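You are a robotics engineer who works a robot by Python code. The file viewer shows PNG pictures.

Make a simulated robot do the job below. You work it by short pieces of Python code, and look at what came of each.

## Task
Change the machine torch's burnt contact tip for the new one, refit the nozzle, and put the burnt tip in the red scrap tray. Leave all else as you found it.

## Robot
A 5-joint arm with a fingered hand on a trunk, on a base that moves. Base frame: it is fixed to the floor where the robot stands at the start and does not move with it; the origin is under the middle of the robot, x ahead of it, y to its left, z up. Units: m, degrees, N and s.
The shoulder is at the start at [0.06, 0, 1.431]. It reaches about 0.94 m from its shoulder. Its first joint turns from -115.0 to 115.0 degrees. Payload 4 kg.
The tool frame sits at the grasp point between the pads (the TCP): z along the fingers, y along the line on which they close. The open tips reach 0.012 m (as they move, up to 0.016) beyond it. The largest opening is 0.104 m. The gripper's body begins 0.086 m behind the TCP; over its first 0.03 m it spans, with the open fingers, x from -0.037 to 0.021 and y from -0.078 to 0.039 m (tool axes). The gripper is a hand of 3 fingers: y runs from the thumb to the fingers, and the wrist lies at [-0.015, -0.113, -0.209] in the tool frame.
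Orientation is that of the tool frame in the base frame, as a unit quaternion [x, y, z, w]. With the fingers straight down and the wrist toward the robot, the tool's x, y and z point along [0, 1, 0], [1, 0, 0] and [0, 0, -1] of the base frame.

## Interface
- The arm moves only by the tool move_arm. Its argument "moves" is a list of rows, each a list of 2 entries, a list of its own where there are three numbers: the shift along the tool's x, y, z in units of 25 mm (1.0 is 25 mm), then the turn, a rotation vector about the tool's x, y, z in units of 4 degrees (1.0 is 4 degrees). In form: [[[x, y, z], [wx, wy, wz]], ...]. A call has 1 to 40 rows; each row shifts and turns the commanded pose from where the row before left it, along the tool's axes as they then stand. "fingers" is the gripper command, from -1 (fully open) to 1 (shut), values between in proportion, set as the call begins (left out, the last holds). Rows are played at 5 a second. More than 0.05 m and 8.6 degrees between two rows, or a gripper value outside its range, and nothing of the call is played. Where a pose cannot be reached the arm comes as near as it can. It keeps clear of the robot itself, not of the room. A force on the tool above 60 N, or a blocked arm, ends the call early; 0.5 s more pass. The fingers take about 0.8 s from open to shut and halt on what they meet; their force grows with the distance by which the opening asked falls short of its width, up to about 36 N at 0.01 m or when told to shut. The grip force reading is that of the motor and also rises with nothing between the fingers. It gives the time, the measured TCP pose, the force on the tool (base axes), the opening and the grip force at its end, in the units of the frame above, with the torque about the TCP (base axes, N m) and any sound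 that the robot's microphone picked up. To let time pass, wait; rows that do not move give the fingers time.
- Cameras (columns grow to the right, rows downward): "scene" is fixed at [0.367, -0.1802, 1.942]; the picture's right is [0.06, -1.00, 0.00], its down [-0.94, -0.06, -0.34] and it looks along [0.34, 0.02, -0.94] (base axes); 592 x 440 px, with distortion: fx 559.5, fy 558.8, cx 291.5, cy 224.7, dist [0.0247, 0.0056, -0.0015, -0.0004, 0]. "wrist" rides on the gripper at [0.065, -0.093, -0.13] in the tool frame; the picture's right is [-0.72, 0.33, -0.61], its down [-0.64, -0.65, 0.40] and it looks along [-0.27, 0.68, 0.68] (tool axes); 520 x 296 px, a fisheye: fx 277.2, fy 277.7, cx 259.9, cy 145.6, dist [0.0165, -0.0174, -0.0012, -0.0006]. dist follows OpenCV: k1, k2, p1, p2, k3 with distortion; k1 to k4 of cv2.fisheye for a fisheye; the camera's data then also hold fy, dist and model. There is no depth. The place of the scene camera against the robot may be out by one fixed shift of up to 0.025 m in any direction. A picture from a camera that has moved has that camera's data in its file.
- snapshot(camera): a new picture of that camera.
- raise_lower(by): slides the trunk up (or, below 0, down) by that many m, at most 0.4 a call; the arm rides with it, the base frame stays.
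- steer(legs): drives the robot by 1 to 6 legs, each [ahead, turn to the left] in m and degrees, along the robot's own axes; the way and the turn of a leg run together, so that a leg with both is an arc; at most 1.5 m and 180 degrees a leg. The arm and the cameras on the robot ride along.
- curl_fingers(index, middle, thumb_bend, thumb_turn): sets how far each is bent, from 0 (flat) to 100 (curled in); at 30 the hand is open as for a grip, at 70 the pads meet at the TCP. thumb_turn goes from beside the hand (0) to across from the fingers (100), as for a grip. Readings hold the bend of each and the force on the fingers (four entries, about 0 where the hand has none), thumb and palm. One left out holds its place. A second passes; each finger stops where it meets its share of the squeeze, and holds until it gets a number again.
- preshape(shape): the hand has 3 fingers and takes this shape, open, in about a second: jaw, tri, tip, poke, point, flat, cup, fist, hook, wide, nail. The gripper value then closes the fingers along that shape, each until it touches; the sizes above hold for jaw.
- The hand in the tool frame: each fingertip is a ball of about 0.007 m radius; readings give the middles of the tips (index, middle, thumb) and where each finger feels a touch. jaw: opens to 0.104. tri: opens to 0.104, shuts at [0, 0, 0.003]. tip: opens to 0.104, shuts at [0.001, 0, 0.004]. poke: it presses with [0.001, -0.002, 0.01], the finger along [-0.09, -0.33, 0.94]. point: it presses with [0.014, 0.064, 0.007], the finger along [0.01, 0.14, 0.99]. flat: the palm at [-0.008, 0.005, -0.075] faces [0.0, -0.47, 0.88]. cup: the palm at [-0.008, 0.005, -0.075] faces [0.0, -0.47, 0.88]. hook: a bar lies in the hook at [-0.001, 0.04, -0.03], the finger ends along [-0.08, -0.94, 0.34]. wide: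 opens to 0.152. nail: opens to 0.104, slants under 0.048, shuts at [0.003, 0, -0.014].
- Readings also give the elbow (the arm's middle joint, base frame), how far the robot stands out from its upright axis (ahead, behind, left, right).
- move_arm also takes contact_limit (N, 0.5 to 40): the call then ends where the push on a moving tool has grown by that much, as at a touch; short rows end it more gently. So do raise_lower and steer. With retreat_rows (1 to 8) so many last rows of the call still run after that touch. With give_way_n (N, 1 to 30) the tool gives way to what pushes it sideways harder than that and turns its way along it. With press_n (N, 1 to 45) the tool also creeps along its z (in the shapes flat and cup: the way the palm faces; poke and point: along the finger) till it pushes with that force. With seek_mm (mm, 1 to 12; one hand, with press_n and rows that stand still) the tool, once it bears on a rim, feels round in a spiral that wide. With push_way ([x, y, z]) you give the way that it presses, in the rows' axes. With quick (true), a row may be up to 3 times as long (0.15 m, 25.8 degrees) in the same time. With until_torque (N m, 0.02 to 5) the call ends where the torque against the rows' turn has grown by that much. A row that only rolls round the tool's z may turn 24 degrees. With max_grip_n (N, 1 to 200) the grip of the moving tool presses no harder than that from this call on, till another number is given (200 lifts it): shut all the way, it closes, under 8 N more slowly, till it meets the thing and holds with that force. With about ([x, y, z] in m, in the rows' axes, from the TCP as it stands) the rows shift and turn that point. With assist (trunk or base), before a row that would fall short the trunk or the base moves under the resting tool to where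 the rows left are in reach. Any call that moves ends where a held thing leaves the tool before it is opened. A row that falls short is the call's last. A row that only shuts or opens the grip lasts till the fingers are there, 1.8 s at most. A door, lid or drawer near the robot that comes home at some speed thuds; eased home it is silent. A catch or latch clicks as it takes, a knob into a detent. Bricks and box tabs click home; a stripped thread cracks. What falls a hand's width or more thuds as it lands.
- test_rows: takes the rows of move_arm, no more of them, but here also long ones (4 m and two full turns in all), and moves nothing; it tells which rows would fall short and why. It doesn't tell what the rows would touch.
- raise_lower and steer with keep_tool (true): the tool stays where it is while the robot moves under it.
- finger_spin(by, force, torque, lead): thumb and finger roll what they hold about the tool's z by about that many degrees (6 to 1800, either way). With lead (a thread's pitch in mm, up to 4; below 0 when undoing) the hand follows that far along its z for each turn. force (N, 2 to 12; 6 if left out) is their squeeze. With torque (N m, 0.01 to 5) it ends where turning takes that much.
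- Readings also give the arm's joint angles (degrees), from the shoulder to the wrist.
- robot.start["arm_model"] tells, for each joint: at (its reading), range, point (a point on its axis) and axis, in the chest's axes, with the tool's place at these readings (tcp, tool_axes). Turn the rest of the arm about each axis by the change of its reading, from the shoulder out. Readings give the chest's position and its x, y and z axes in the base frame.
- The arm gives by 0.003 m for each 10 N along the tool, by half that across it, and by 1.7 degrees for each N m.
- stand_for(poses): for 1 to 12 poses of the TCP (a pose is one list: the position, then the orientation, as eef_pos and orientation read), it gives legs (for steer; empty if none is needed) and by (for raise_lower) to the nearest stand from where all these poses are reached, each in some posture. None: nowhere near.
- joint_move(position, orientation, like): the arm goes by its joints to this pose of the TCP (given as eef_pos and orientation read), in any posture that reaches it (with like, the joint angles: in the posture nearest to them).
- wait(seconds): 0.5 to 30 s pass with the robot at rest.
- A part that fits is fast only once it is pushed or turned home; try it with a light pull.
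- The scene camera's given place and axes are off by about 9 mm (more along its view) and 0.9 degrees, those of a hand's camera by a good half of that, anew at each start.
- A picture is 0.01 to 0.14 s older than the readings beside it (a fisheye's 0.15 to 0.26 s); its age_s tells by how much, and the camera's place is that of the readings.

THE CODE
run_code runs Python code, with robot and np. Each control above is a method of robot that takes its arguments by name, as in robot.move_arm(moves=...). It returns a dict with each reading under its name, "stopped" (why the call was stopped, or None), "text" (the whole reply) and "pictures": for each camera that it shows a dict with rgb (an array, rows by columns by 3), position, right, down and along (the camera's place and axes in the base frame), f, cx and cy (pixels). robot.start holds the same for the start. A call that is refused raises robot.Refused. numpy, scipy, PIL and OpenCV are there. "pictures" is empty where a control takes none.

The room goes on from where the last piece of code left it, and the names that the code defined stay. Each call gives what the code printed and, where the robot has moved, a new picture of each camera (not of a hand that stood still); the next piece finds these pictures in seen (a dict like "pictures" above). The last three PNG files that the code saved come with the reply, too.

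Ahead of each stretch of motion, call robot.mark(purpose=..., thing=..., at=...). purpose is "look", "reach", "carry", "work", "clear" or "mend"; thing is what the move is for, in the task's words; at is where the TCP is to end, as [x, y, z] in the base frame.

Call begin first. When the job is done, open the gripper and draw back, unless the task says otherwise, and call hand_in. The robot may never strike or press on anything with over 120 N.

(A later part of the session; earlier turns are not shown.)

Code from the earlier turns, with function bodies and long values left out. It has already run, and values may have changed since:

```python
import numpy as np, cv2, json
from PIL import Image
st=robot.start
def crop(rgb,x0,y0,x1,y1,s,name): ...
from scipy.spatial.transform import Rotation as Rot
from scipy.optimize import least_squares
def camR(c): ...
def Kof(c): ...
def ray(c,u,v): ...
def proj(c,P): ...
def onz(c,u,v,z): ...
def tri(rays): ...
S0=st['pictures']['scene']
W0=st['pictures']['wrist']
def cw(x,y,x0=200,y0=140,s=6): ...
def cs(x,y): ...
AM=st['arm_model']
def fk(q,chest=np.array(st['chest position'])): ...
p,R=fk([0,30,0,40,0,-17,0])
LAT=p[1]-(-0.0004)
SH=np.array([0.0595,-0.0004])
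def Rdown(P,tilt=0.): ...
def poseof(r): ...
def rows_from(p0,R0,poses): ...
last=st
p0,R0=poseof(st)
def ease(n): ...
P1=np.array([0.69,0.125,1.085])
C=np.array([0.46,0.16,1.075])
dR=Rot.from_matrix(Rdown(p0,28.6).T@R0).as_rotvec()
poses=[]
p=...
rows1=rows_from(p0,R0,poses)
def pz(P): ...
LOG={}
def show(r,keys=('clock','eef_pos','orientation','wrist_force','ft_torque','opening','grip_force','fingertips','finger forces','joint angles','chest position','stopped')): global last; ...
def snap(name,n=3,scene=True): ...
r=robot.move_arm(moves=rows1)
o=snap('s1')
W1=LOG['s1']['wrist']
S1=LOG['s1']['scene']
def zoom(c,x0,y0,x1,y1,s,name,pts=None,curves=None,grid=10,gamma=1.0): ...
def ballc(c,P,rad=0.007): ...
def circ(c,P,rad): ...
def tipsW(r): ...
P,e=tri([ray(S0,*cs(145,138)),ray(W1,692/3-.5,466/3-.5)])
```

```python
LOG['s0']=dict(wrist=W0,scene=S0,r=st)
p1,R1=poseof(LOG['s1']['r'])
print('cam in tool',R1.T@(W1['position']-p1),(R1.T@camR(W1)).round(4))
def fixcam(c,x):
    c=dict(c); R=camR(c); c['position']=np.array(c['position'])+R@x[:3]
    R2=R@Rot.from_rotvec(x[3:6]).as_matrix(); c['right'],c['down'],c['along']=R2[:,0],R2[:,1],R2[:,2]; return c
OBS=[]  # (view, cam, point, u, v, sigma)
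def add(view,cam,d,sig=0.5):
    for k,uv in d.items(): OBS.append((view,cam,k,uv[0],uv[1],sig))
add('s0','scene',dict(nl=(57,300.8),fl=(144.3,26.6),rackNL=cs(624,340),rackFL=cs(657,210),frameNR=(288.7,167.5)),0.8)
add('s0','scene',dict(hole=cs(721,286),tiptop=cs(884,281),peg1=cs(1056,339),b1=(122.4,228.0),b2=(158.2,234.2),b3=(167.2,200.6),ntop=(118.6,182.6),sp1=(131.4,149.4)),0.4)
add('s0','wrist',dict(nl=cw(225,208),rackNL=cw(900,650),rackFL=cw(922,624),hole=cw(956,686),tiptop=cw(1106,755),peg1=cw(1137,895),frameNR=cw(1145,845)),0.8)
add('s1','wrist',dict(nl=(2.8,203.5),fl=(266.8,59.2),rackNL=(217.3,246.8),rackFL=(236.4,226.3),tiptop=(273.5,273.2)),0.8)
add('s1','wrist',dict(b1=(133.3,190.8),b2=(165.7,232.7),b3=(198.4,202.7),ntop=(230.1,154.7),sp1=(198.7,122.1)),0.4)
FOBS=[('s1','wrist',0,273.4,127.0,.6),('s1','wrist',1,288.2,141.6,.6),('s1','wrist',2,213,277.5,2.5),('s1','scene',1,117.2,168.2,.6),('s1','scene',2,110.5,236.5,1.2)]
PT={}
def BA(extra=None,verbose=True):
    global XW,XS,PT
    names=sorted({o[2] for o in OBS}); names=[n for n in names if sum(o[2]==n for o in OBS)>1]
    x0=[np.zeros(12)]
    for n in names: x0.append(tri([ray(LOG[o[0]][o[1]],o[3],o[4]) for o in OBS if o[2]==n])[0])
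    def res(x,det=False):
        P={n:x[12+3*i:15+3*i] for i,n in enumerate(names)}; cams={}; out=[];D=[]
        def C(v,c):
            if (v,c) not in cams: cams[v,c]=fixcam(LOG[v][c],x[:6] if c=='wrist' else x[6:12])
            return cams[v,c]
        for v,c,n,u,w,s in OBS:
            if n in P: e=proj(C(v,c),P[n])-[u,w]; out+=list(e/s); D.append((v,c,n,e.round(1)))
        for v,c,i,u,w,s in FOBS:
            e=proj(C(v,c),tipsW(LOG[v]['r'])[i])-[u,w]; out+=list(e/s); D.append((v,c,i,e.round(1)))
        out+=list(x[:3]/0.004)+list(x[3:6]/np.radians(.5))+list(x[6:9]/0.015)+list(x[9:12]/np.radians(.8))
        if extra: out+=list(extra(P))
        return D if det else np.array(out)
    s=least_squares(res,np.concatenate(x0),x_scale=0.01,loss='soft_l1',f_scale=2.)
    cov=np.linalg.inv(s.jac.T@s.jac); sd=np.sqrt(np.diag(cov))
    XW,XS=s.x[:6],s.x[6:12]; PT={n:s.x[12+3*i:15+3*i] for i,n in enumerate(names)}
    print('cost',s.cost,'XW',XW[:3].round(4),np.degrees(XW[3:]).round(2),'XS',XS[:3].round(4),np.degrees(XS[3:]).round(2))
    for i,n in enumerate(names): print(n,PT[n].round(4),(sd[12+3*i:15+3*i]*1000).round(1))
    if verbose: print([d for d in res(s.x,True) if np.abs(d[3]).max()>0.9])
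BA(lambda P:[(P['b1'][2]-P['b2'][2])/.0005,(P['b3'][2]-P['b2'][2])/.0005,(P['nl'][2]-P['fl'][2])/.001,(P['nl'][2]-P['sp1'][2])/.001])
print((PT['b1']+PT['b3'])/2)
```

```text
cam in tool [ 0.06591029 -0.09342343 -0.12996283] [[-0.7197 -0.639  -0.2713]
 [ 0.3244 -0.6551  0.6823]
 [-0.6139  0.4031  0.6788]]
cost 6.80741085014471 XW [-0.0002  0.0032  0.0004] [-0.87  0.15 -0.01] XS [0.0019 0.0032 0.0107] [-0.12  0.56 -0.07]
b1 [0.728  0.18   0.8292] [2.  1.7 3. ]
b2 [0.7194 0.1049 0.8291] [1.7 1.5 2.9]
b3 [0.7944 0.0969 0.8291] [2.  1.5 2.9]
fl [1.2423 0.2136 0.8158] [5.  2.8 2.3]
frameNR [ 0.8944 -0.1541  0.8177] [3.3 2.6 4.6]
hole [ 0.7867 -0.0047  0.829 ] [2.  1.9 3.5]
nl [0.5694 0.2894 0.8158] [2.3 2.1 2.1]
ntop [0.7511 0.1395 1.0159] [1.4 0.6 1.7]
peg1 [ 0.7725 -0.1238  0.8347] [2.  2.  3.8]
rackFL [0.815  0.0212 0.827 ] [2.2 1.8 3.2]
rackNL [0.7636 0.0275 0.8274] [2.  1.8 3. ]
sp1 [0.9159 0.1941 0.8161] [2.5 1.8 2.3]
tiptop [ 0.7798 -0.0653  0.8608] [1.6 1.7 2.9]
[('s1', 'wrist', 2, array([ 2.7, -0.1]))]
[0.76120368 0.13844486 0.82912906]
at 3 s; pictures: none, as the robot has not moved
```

```python
def line_to(P,n,r=None,via=None,tilt=0.):
    p0,R0=poseof(r or last); P=np.array(P,float); poses=[]
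    dR=Rot.from_matrix(Rdown(p0).T@R0).as_rotvec()
    for t in ease(n):
        p=p0+(P-p0)*t if via is None else (1-t)**2*p0+2*t*(1-t)*np.array(via)+t*t*P
        poses.append((p,Rdown(p)@Rot.from_rotvec(dR*(1-t)).as_matrix()))
    return rows_from(p0,R0,poses)
AX=PT['ntop'].copy()
P2=AX+Rdown(AX)[:,0]*0.002; P2[2]=1.05
robot.mark(purpose='reach',thing='nozzle',at=P2.tolist())
r=robot.move_arm(moves=line_to(P2,5,via=[P2[0]-0.005,P2[1],1.082]),fingers=-0.45); show(r)
print(P2)
o=snap('s2'); W2=o['wrist']; c=fixcam(W2,XW)
zoom(c,80,110,320,296,6,'w.png',pts=[proj(c,p) for p in PT.values()],curves=[ballc(c,t) for t in tipsW(last)])
```

```text
clock: 4.8
eef_pos: [0.7511, 0.1411, 1.0494]
orientation: [0.641, 0.767, 0.0, -0.001]
wrist_force: [-0.6, -0.3, -0.8]
ft_torque: [0.04, 0.02, 0.0]
opening: 0.0784
grip_force: 0.2
shape: jaw
bend: [41.0, 41.0, 39.0, 99.0]
finger forces: [0.0, 0.0, 0.0, 0.0, 0.0, 0.1]
fingertips: [[0.0065, 0.0442, 0.0037], [-0.0105, 0.0455, 0.0041], [-0.0002, -0.0458, 0.003]]
joint angles: [-10.3, 71.3, 0.0, 68.0, 0.0, 3.8, 0.1]
elbow: [0.391, 0.0637, 1.5053]
joints allow a turn about the tool's z of: [0.0, 0.0]
trunk travel left (down, up): [-0.944, 0.046]
robot x, y, heading: [-0.0035, 0.0027, -0.0]
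stands out: [0.826, 0.286, 0.326, 0.326]
chest position: [-0.0004, -0.0003, 1.4311]
chest axes: [[1.0, 0.0, -0.0001], [0.0, 1.0, -0.0001], [0.0001, 0.0001, 1.0]]
  z axis [-0.0015  0.0013 -1.    ] stopped None
[0.75070486 0.14143308 1.05      ]
at 5 s; pictures: scene, wrist, w.png
```

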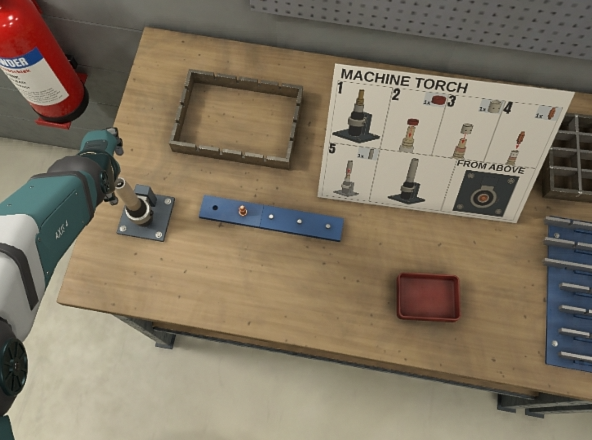

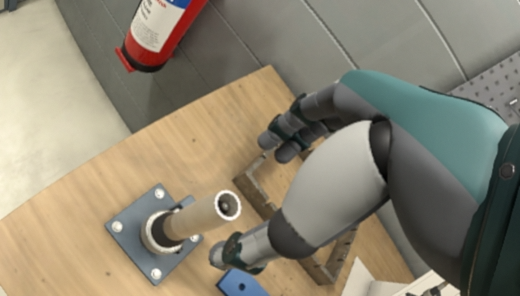

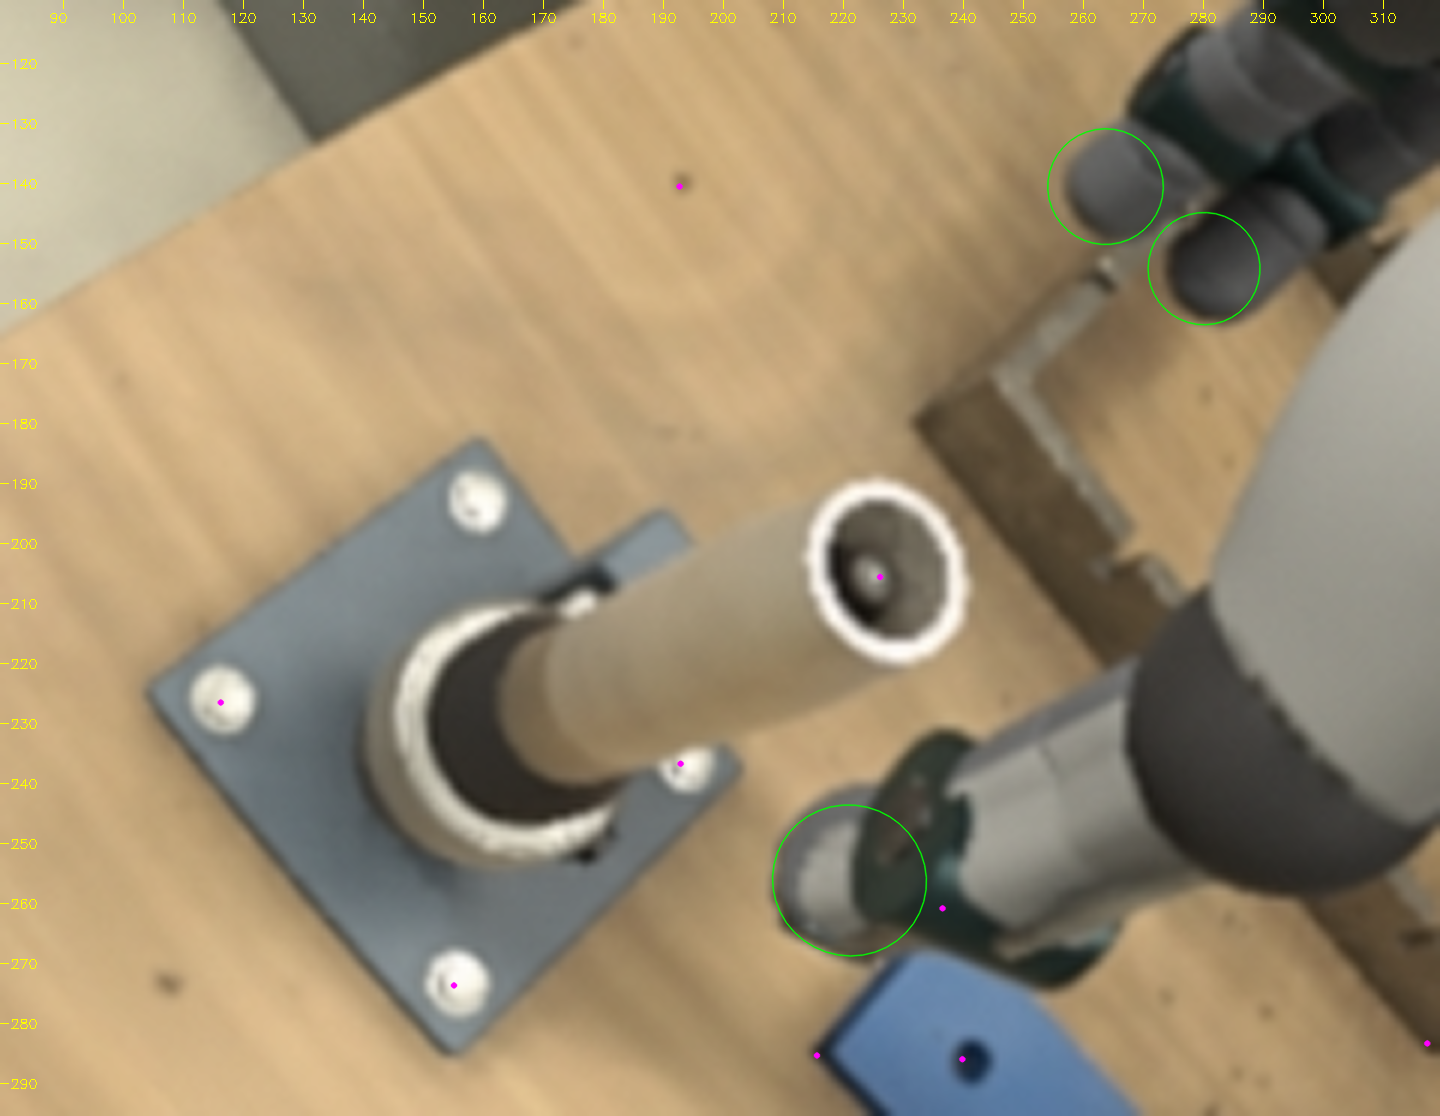

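```python
def z6(x,y,x0,y0,s=6): return (x0+x/s-.5,y0+y/s-.5)
f=lambda x,y:z6(x,y,80,110)
add('s2','wrist',dict(b1=f(223,700),b2=f(458,984),b3=f(686,762),b4=f(478,501),ntop=f(887,571),sp1=f(682,183),hole=f(971,1061),sp2=f(168,984),frameNL=f(916,422)),0.4)
add('s2','wrist',dict(rackNL=f(826,1050),frameNR=f(1430,1052)),0.9)
f=lambda x,y:z6(x,y,110,110)
add('s1','wrist',dict(b4=f(361,331),sp2=f(86,735),sp3=f(233,922)),0.4)
add('s0','scene',dict(sp2=cs(243,563),sp3=cs(399,594)),0.5)
add('s0','scene',dict(frameNL=(172,150.5)),0.9)
FOBS+=[('s2','wrist',0,266.0,140.2,.6),('s2','wrist',1,282.8,154.2,.6),('s2','wrist',2,221,256,2.)]
def ex(P):
    return [(P[b][2]-P['b2'][2])/.0004 for b in('b1','b3','b4')]+[(P[k][2]-P['sp1'][2])/.0008 for k in('nl','fl','sp2','sp3','frameNL','frameNR')]
BA(ex)
c=fixcam(W2,XW); a=PT['ntop']
cur=[circ(c,a,0.0105),circ(c,a-[0,0,.02],.0135),circ(c,a-[0,0,.084],.0135),circ(c,a-[0,0,.11],.0135)]
zoom(c,130,170,260,270,11,'w.png',curves=cur)
c=fixcam(W1,XW)
cur=[circ(c,a,0.0105),circ(c,a-[0,0,.02],.0135),circ(c,a-[0,0,.084],.0135),circ(c,a-[0,0,.11],.0135)]
zoom(c,140,130,260,220,11,'w2.png',curves=cur)
```

```text
cost 20.115534329011844 XW [-0.0022  0.0041  0.0003] [-0.6   0.49  0.34] XS [0.0044 0.0108 0.0086] [0.27 0.46 0.16]
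b1 [0.7304 0.1813 0.8275] [1.3 1.  2. ]
b2 [0.7214 0.1058 0.8274] [1.2 1.  2. ]
b3 [0.797  0.0973 0.8274] [1.3 1.1 2. ]
b4 [0.806  0.1725 0.8274] [1.4 1.  2.1]
fl [1.2473 0.2133 0.8177] [3.9 2.3 2. ]
frameNL [0.9219 0.1034 0.8178] [1.7 1.2 2. ]
frameNR [ 0.8942 -0.1551  0.8177] [2.  2.3 2. ]
hole [ 0.7879 -0.005   0.8295] [1.2 1.3 2. ]
nl [0.5714 0.2904 0.8173] [1.8 1.6 1.8]
ntop [0.7523 0.1398 1.0145] [1.1 0.5 1.4]
peg1 [ 0.7735 -0.1242  0.8335] [1.7 1.7 3.1]
rackFL [0.8166 0.0216 0.8265] [1.9 1.5 2.8]
rackNL [0.766  0.0279 0.8266] [1.5 1.4 2.5]
sp1 [0.918  0.1947 0.8177] [1.7 1.1 1.9]
sp2 [0.6797 0.1496 0.8179] [1.3 1.  2. ]
sp3 [0.672  0.095  0.8178] [1.3 1.2 2. ]
tiptop [ 0.7811 -0.0654  0.8594] [1.4 1.4 2.4]
[('s1', 'wrist', 'rackNL', array([ 1.2, -0.3])), ('s1', 'wrist', 0, array([1. , 0.4])), ('s1', 'wrist', 2, array([5.8, 0. ])), ('s2', 'wrist', 0, array([-1.2,  0.3])), ('s2', 'wrist', 1, array([-1.6, -0.1])), ('s2', 'wrist', 2, array([2.8, 0.2]))]
at 5 s; pictures: w.png, w2.png
```

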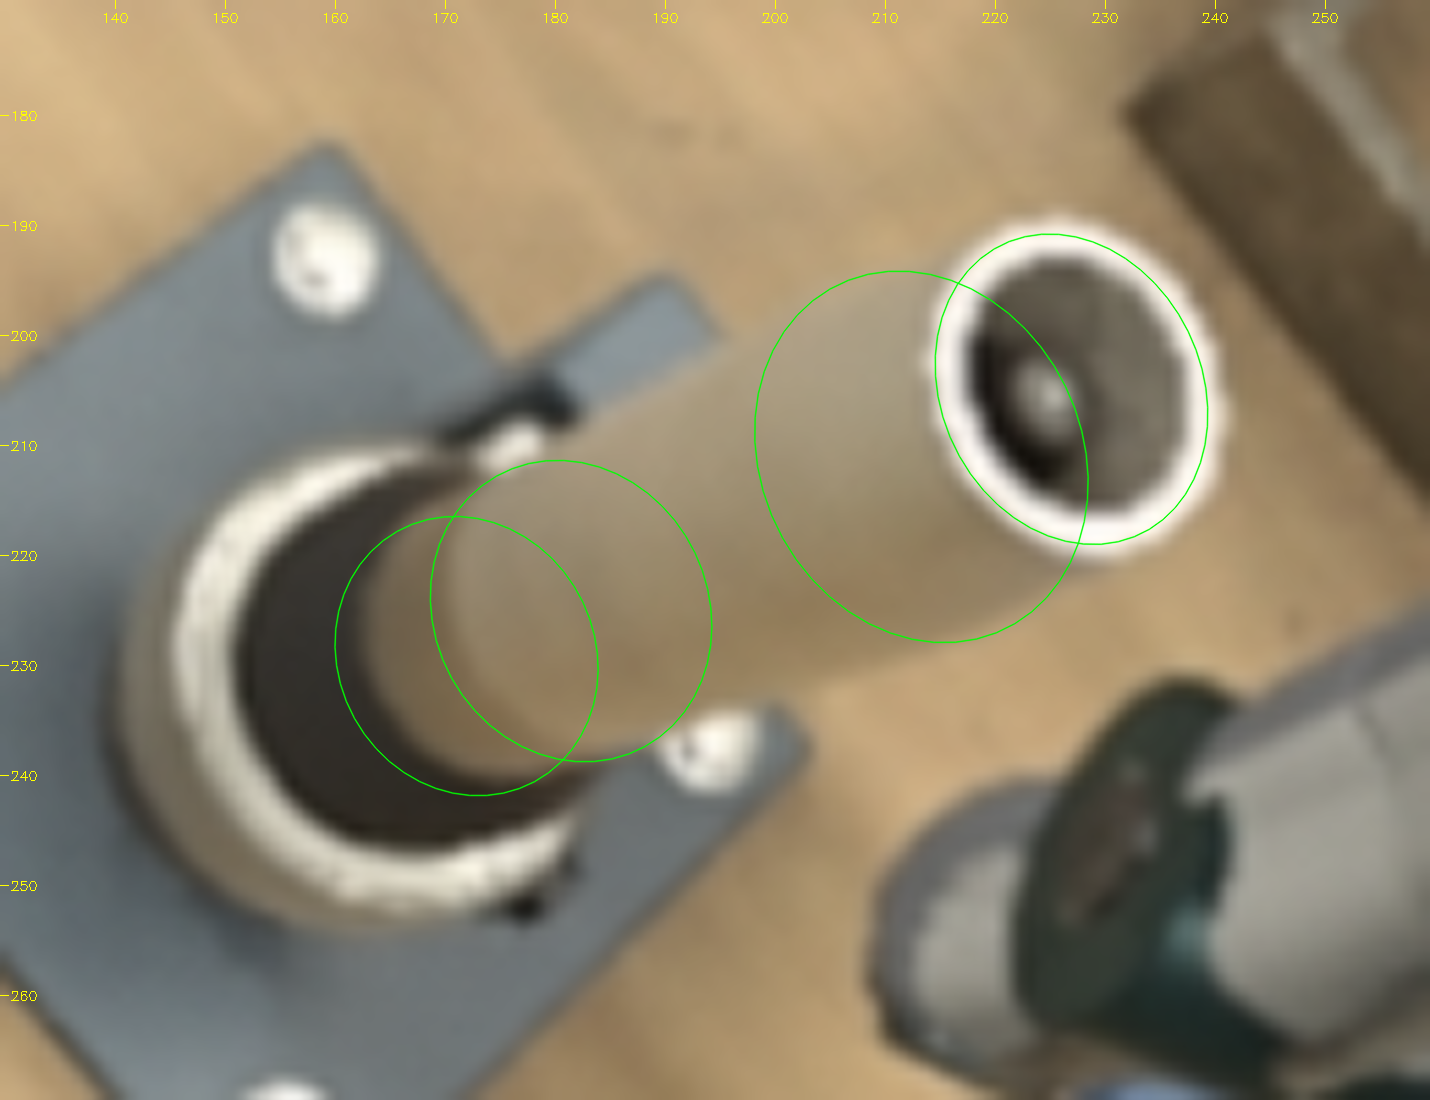

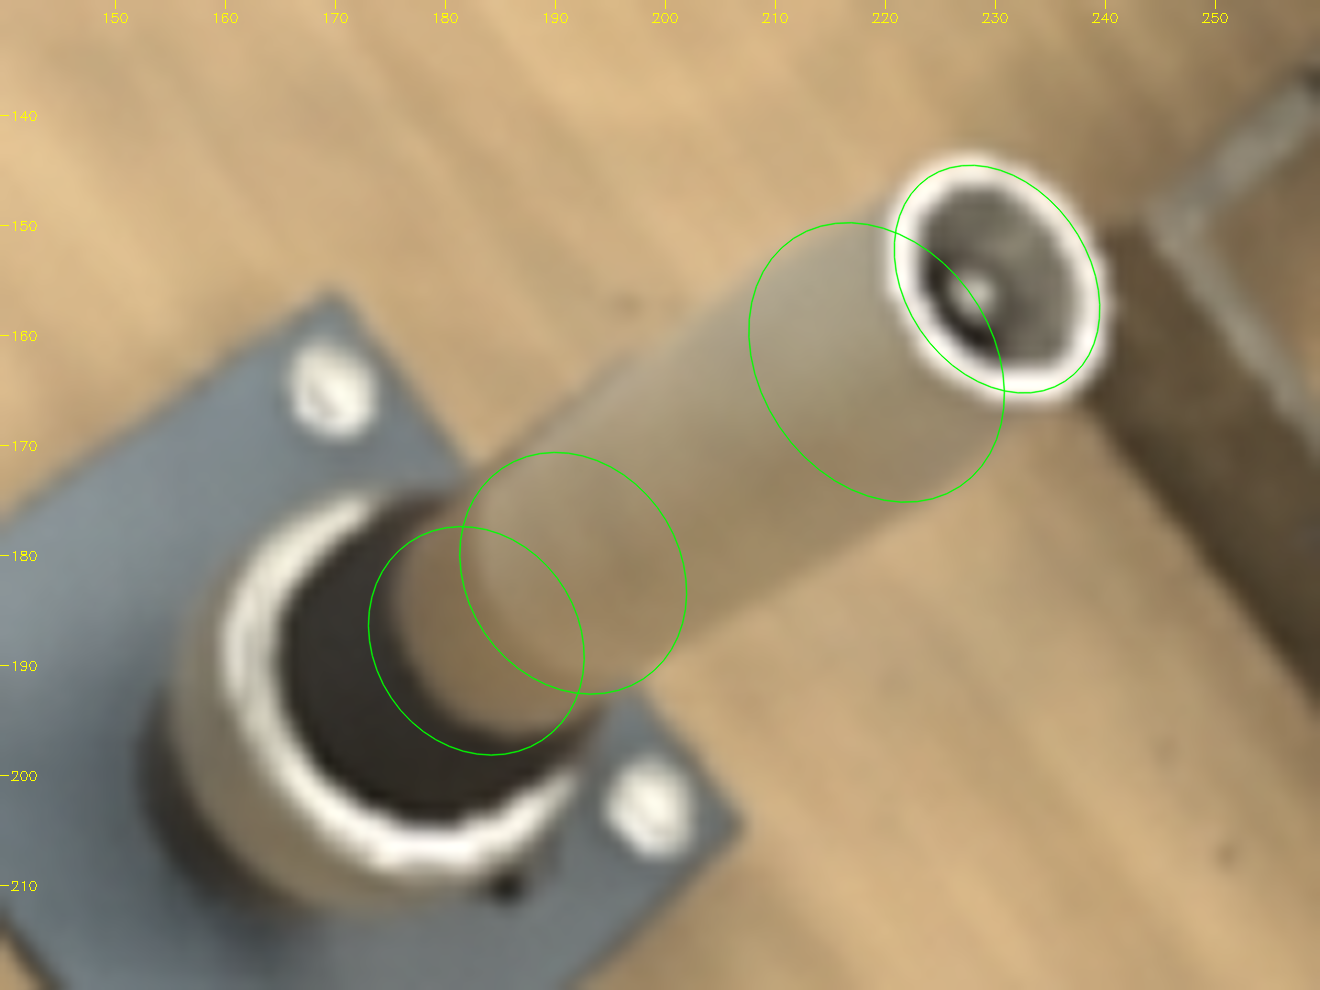

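```python
AX=PT['ntop'].copy()
PG=AX+Rdown(AX)[:,0]*0.002; PG[2]=0.984
robot.mark(purpose='reach',thing='nozzle',at=PG.tolist())
r=robot.raise_lower(by=float(PG[2]-last['eef_pos'][2])); show(r)
o=snap('s3'); W3=o['wrist']; c=fixcam(W3,XW)
zoom(c,80,110,320,296,6,'w.png',pts=[proj(c,p) for p in PT.values()],curves=[ballc(c,t) for t in tipsW(last)]+[circ(c,AX,.011)])
```

```text
clock: 6.1
eef_pos: [0.7517, 0.1412, 0.9845]
orientation: [0.641, 0.767, 0.0, -0.001]
wrist_force: [-0.2, 0.1, -0.2]
ft_torque: [-0.01, 0.0, 0.01]
opening: 0.0785
grip_force: 0.0
shape: jaw
bend: [41.0, 41.0, 39.0, 99.0]
finger forces: [0.1, 0.0, 0.0, 0.0, 0.1, 0.0]
fingertips: [[0.0065, 0.0442, 0.0037], [-0.0105, 0.0455, 0.0041], [-0.0002, -0.0458, 0.003]]
joint angles: [-10.3, 71.6, 0.0, 67.8, 0.0, 3.6, 0.1]
elbow: [0.386, 0.0596, 1.4388]
trunk travel left (down, up): [-0.878, 0.112]
robot x, y, heading: [-0.0035, 0.0027, -0.0]
stands out: [0.826, 0.286, 0.326, 0.326]
chest position: [-0.001, 0.0004, 1.368]
chest axes: [[1.0, 0.0, 0.0002], [0.0, 1.0, 0.0], [-0.0002, 0.0, 1.0]]
  z axis [-0.0015  0.0013 -1.    ] stopped None
at 6 s; pictures: scene, wrist, w.png
```

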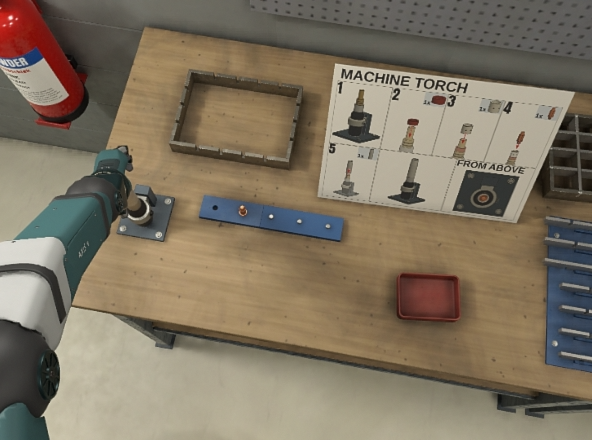

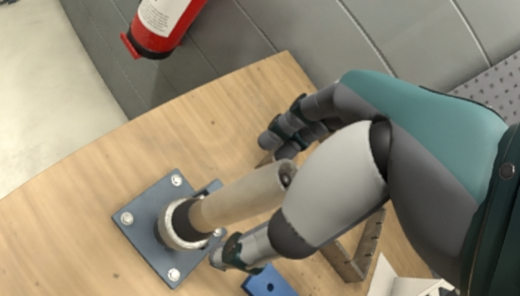

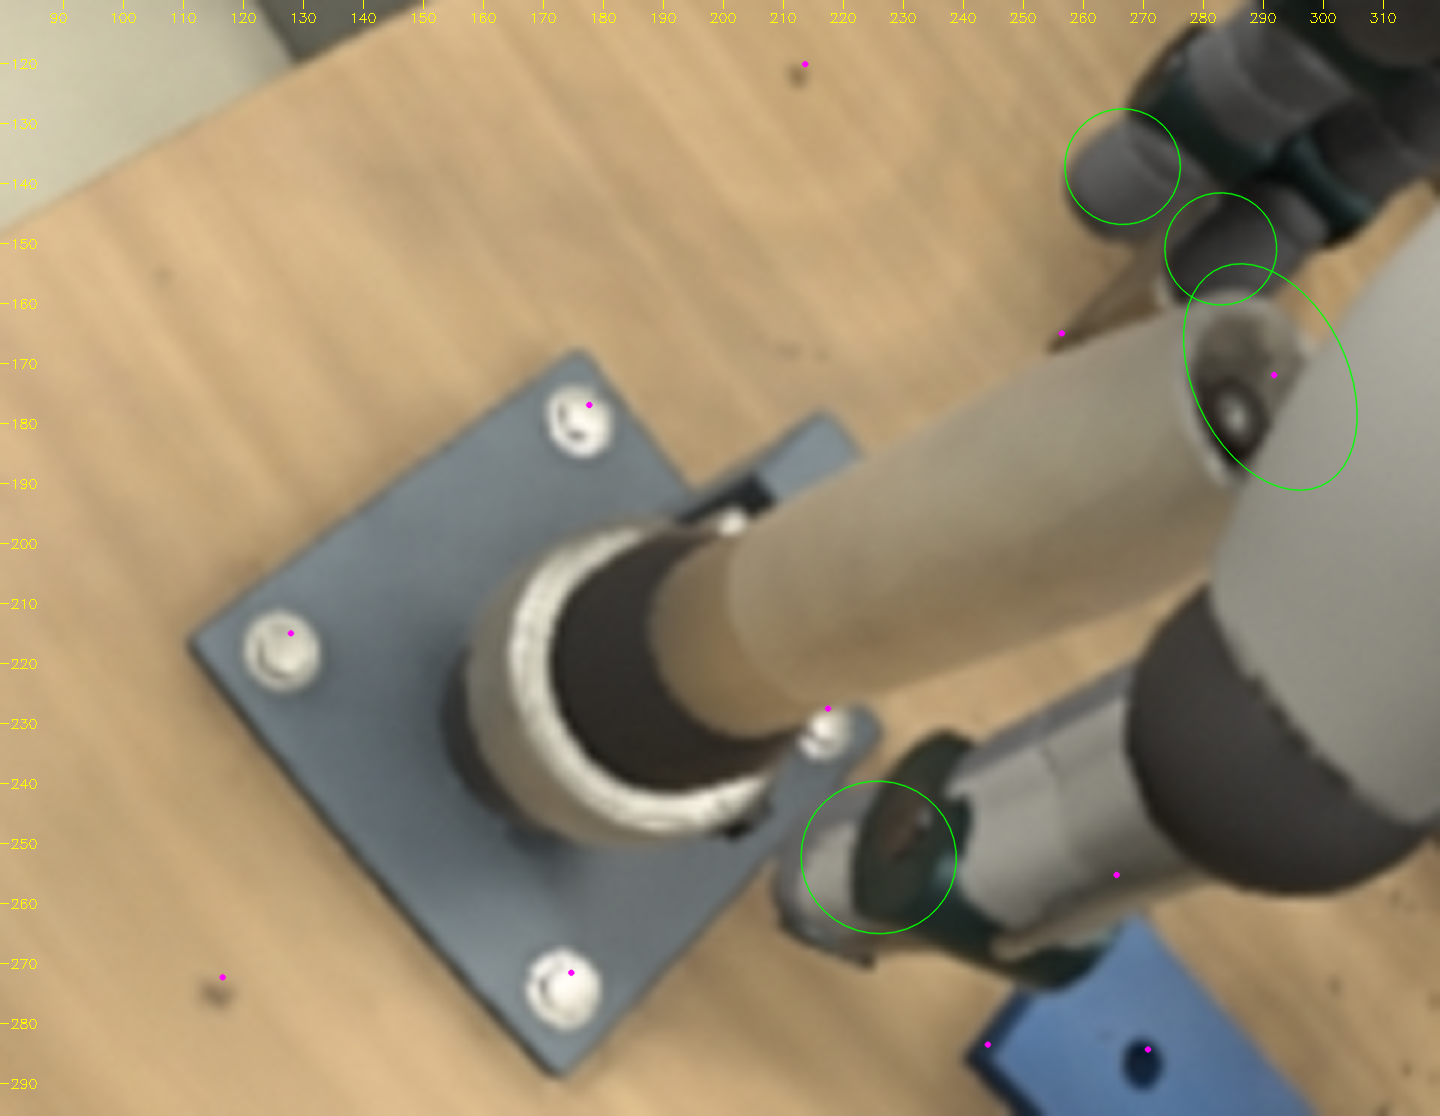

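```python
s=robot.snapshot(camera='wrist'); print(s['text']); print([k for k in s])
for k in ('s0','s1','s2','s3'):
    p,R=poseof(LOG[k]['r']); c=LOG[k]['wrist']; print(k,(R.T@(c['position']-p)).round(4),np.degrees(Rot.from_matrix(R.T@camR(c)).as_rotvec()).round(2), c['position'])
print(s['pictures']['wrist']['position'],seen['wrist']['position'])
```

```text
taken
['stopped', 'text', 'taken', 'pictures']
s0 [ 0.065  -0.0947 -0.1302] [-38.78  47.99 134.35] [0.1253 0.1484 1.0276]
s1 [ 0.0659 -0.0934 -0.13  ] [-39.    47.81 134.52] [0.5854 0.1719 1.2146]
s2 [ 0.0647 -0.0931 -0.1323] [-38.9   47.93 134.41] [0.6482 0.1881 1.1819]
s3 [ 0.0641 -0.095  -0.1305] [-38.9   47.94 134.39] [0.647  0.1872 1.1152]
[0.647  0.1872 1.1152] [0.647  0.1872 1.1152]
at 6 s; pictures: none, as the robot has not moved
```

```python
Z=[[0,0,0],[0,0,0]]
robot.mark(purpose='reach',thing='nozzle',at=PG.tolist())
r=robot.move_arm(moves=[Z]*6,fingers=1,max_grip_n=22); show(r)
o=snap('s4'); c=fixcam(o['wrist'],XW)
zoom(c,80,110,320,296,6,'w.png')
```

```text
clock: 9.9
eef_pos: [0.7519, 0.1427, 0.9853]
orientation: [0.641, 0.767, 0.001, 0.0]
wrist_force: [2.7, 0.7, -0.1]
mean force: [0.99, 0.22, 0.06]
ft_torque: [0.02, -0.07, 0.01]
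opening: 0.0146
grip_force: 22.2
shape: jaw
bend: [65.0, 65.0, 61.0, 100.0]
finger forces: [13.7, 7.9, 0.0, 0.0, 20.0, 0.1]
fingertips: [[0.0068, 0.0124, 0.0044], [-0.0122, 0.0133, 0.0043], [-0.0001, -0.019, 0.0028]]
touch: [[0.0055, 0.0093, 0.0039], [-0.0085, 0.0088, 0.0043], [0.0003, -0.0139, 0.0027]]
joint angles: [-10.3, 71.7, 0.0, 67.7, 0.0, 3.6, 0.1]
elbow: [0.3889, 0.0611, 1.4398]
joints allow a turn about the tool's z of: [0.0, 0.0]
trunk travel left (down, up): [-0.878, 0.112]
robot x, y, heading: [-0.0035, 0.0027, -0.0]
stands out: [0.807, 0.286, 0.326, 0.326]
chest position: [0.0002, -0.0003, 1.3671]
chest axes: [[1.0, 0.0, -0.0003], [0.0, 1.0, -0.0002], [0.0003, 0.0002, 1.0]]
  z axis [ 0.0013  0.0015 -1.    ] stopped None
at 10 s; pictures: scene, wrist, w.png
```

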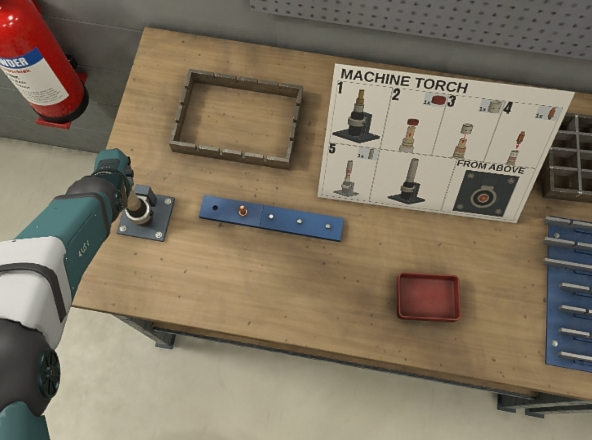

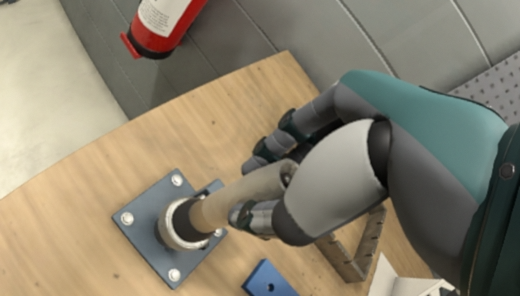

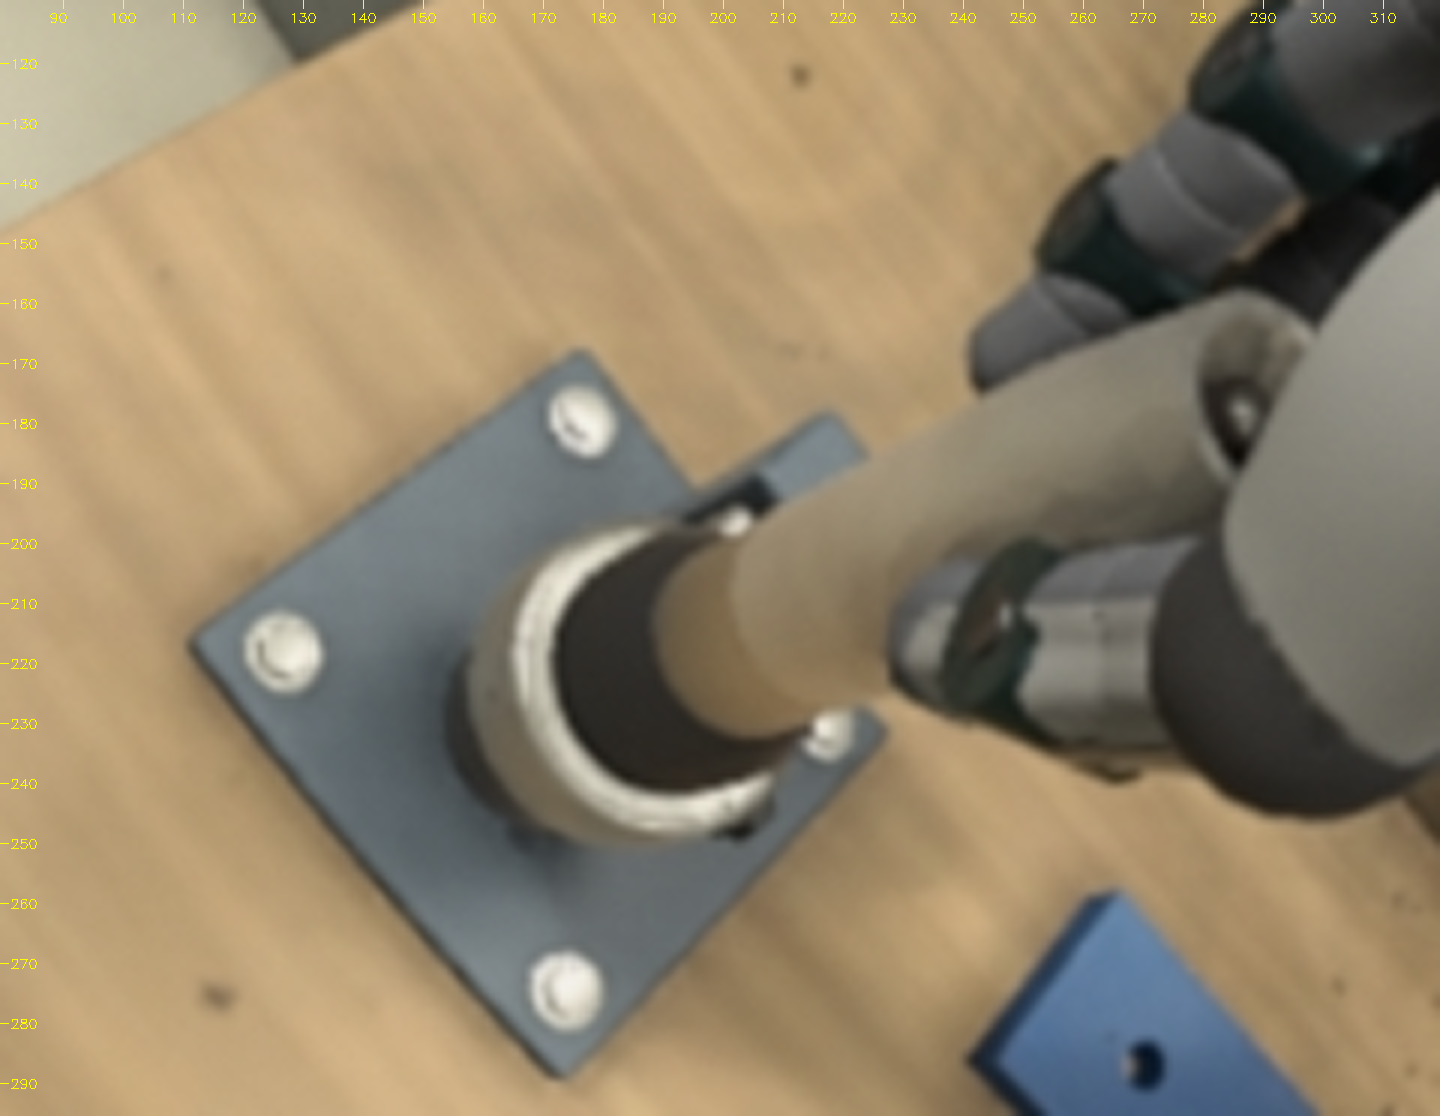

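```python
robot.mark(purpose='work',thing='nozzle',at=[0.752,0.1417,0.997])
r=robot.move_arm(moves=[[[0,0,-0.002/.025],[0,0,0]]]*6,contact_limit=16); show(r)
o=snap('s5'); c=fixcam(o['wrist'],XW)
zoom(c,80,110,320,296,6,'w.png')
```

```text
clock: 11.6
eef_pos: [0.7532, 0.1432, 0.9975]
orientation: [0.641, 0.767, 0.003, 0.0]
wrist_force: [1.1, 7.6, 0.4]
ft_torque: [-0.01, 0.04, -0.05]
opening: 0.0145
grip_force: 16.4
shape: jaw
bend: [70.0, 65.0, 63.0, 100.0]
finger forces: [10.3, 9.9, 0.1, 0.0, 17.1, 0.0]
fingertips: [[0.0073, 0.0095, 0.0033], [-0.0122, 0.0133, 0.0043], [0.003, -0.0149, 0.0022]]
touch: [[0.0042, 0.0055, 0.0031], [-0.009, 0.009, 0.0037], [0.0033, -0.014, 0.0035]]
joint angles: [-10.4, 70.0, 0.0, 68.7, 0.0, 4.1, 0.2]
elbow: [0.3899, 0.0558, 1.4495]
joints allow a turn about the tool's z of: [0.0, 0.0]
trunk travel left (down, up): [-0.878, 0.112]
robot x, y, heading: [-0.0035, 0.0027, -0.0]
stands out: [0.808, 0.286, 0.326, 0.326]
chest position: [0.0003, -0.0001, 1.3672]
chest axes: [[1.0, 0.0003, -0.0004], [-0.0003, 1.0, -0.0004], [0.0004, 0.0004, 1.0]]
  z axis [ 0.0038  0.0046 -1.    ] stopped None
at 12 s; pictures: scene, wrist, w.png
```

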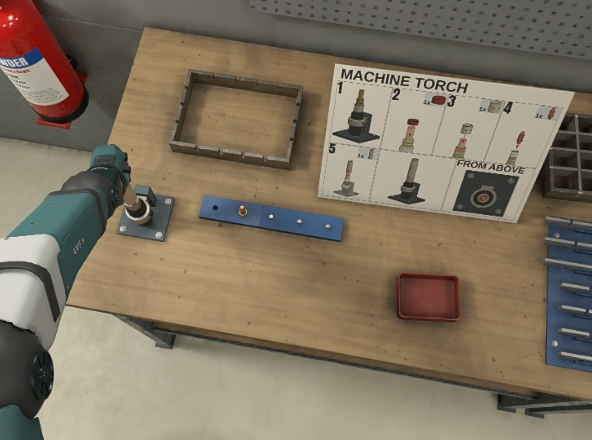

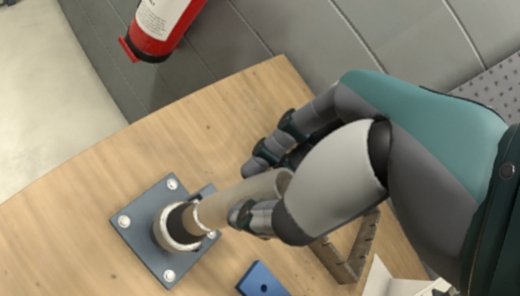

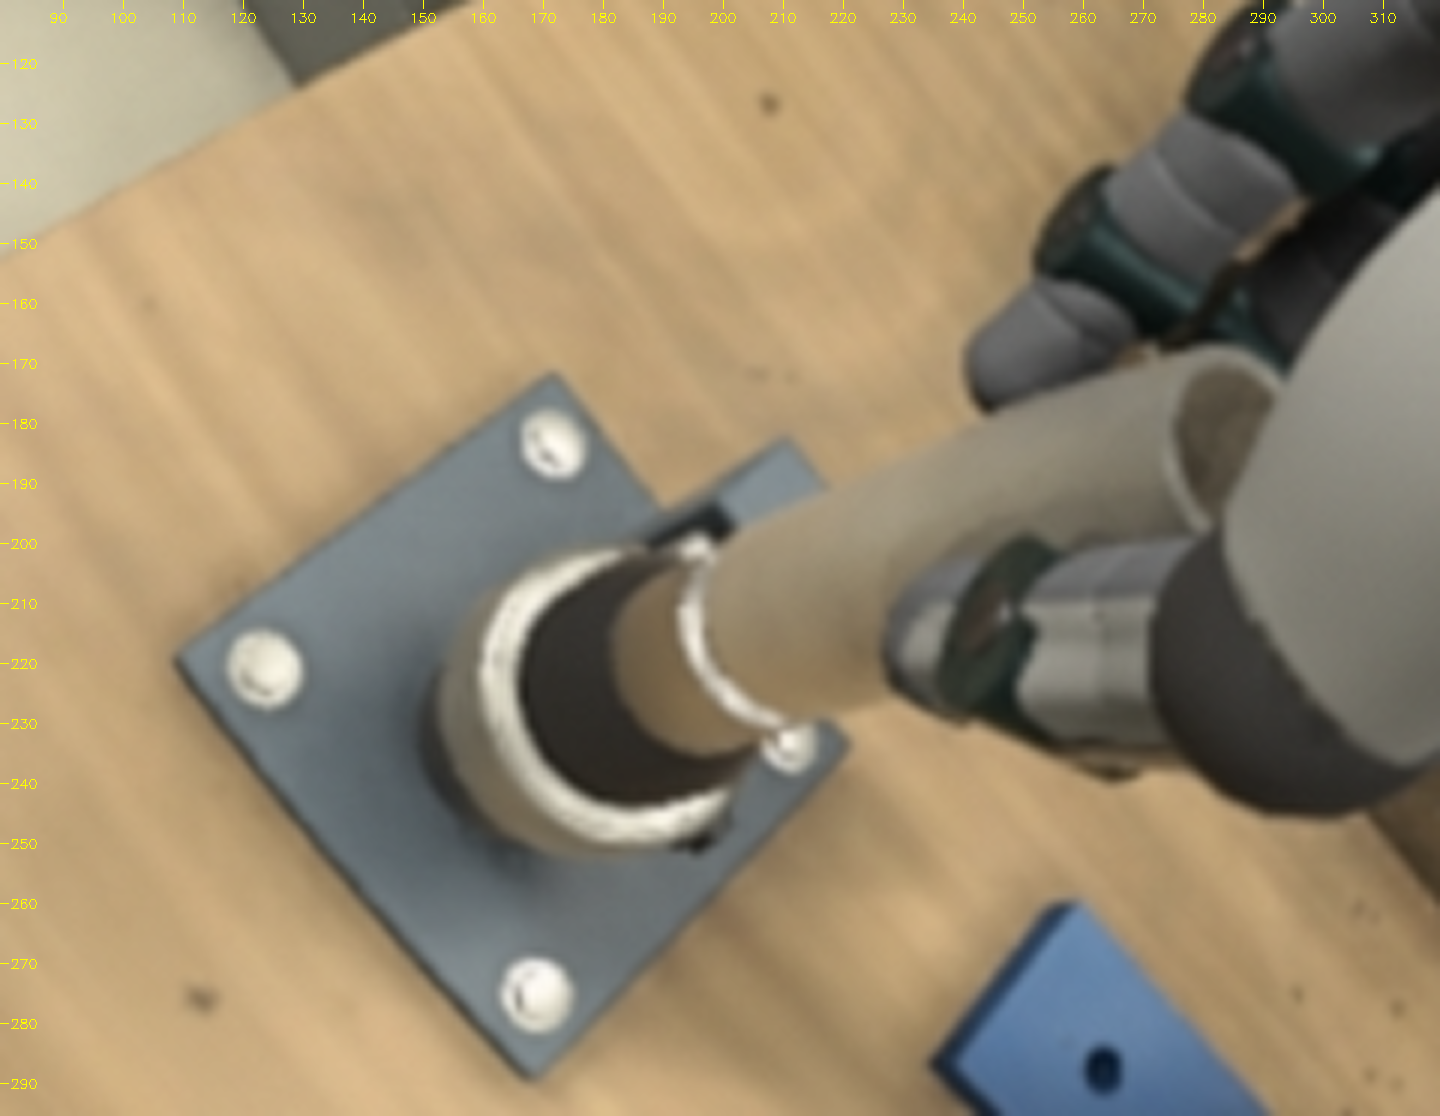

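```python
r=robot.wait(seconds=0.5); show(r)
o=snap('s6'); c=fixcam(o['wrist'],XW)
zoom(c,80,110,320,296,6,'w.png')
```

```text
clock: 12.2
eef_pos: [0.7534, 0.145, 0.9964]
orientation: [0.641, 0.768, 0.001, 0.001]
wrist_force: [1.8, 7.0, -0.9]
mean force: [1.67, 6.16, 0.26]
ft_torque: [0.0, -0.06, 0.05]
opening: 0.0137
grip_force: 22.5
shape: jaw
bend: [70.0, 65.0, 63.0, 100.0]
finger forces: [10.1, 11.9, 0.0, 0.0, 18.2, 0.1]
fingertips: [[0.007, 0.0081, 0.0031], [-0.0086, 0.0133, 0.0038], [0.0042, -0.015, 0.0023]]
touch: [[0.0034, 0.0061, 0.0033], [-0.01, 0.0085, 0.0039], [0.0025, -0.0133, 0.0031]]
joint angles: [-10.4, 70.0, 0.0, 68.7, 0.0, 4.1, 0.2]
elbow: [0.3866, 0.0627, 1.4474]
trunk travel left (down, up): [-0.878, 0.112]
robot x, y, heading: [-0.0035, 0.0027, -0.0]
stands out: [0.809, 0.286, 0.326, 0.326]
chest position: [0.0002, 0.0013, 1.3666]
chest axes: [[1.0, 0.0006, -0.0002], [-0.0006, 1.0, -0.001], [0.0002, 0.001, 1.0]]
  z axis [ 2.8e-03  3.0e-04 -1.0e+00] stopped None
at 12 s; pictures: scene, wrist, w.png
```

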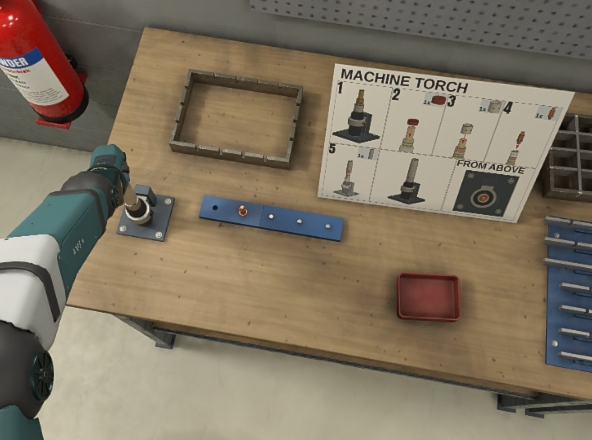

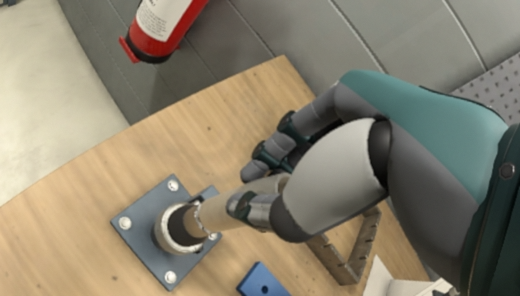

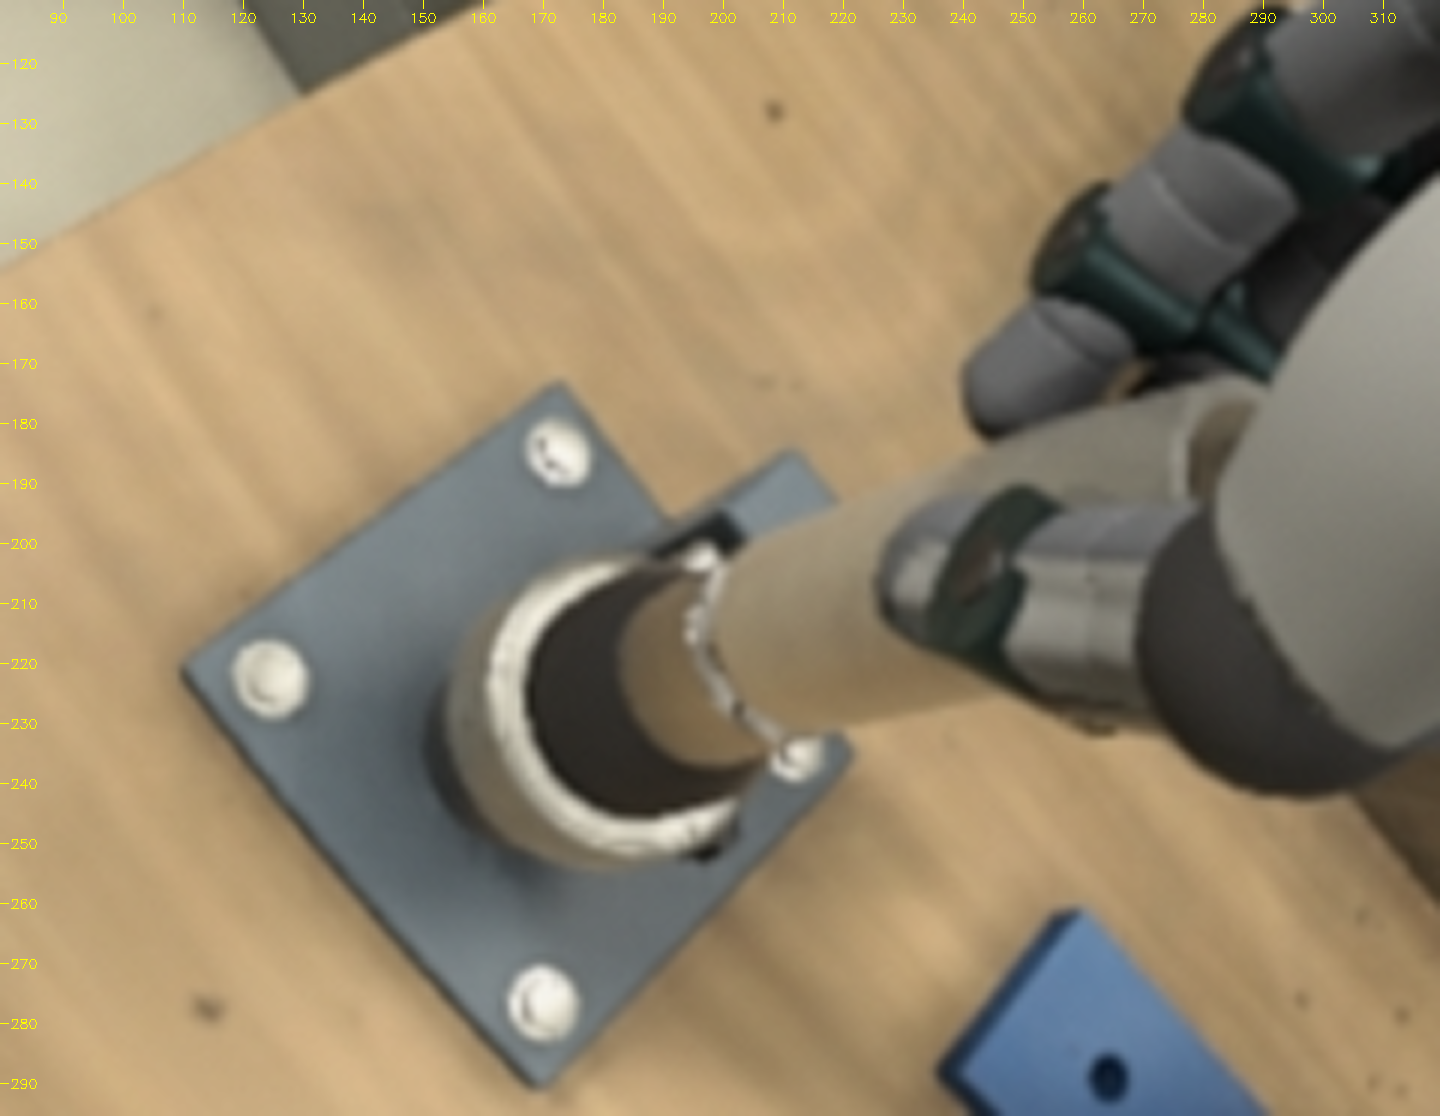

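```python
PG=np.array([0.7515,0.1395,0.983])
robot.mark(purpose='mend',thing='nozzle',at=PG.tolist())
# commanded pose is taken as the unloaded one (2 mm less in y than the loaded reading)
pc=np.array([0.7519,0.1417,0.9968]); Rc=Rdown(pc)
rows=[Z,Z]+rows_from(pc,Rc,[(pc+(PG-pc)*t,Rdown(pc+(PG-pc)*t)) for t in (0.35,0.75,1)])
r=robot.move_arm(moves=rows,fingers=0.15); show(r)
o=snap('s7'); c=fixcam(o['wrist'],XW)
zoom(c,80,110,320,296,6,'w.png')
```

```text
clock: 14.8
eef_pos: [0.7516, 0.1391, 0.9813]
orientation: [0.643, 0.766, 0.002, 0.0]
wrist_force: [-0.9, -0.4, -0.1]
ft_torque: [0.01, -0.01, 0.01]
opening: 0.045
grip_force: 0.1
shape: jaw
bend: [53.0, 53.0, 51.0, 100.0]
finger forces: [0.0, 0.0, 0.0, 0.1, 0.0, 0.0]
fingertips: [[0.0066, 0.0284, 0.0034], [-0.011, 0.0291, 0.0028], [0.0001, -0.0299, 0.0036]]
joint angles: [-10.1, 71.8, 0.0, 68.2, 0.0, 2.9, 0.3]
elbow: [0.3876, 0.0579, 1.4372]
joints allow a turn about the tool's z of: [0.0, 0.0]
trunk travel left (down, up): [-0.881, 0.109]
robot x, y, heading: [-0.0035, 0.0027, -0.0]
stands out: [0.818, 0.286, 0.326, 0.326]
chest position: [-0.001, 0.001, 1.3681]
chest axes: [[1.0, 0.0001, -0.0001], [-0.0001, 1.0, -0.0001], [0.0001, 0.0001, 1.0]]
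  z axis [ 0.0026  0.0031 -1.    ] stopped None
at 15 s; pictures: scene, wrist, w.png
```

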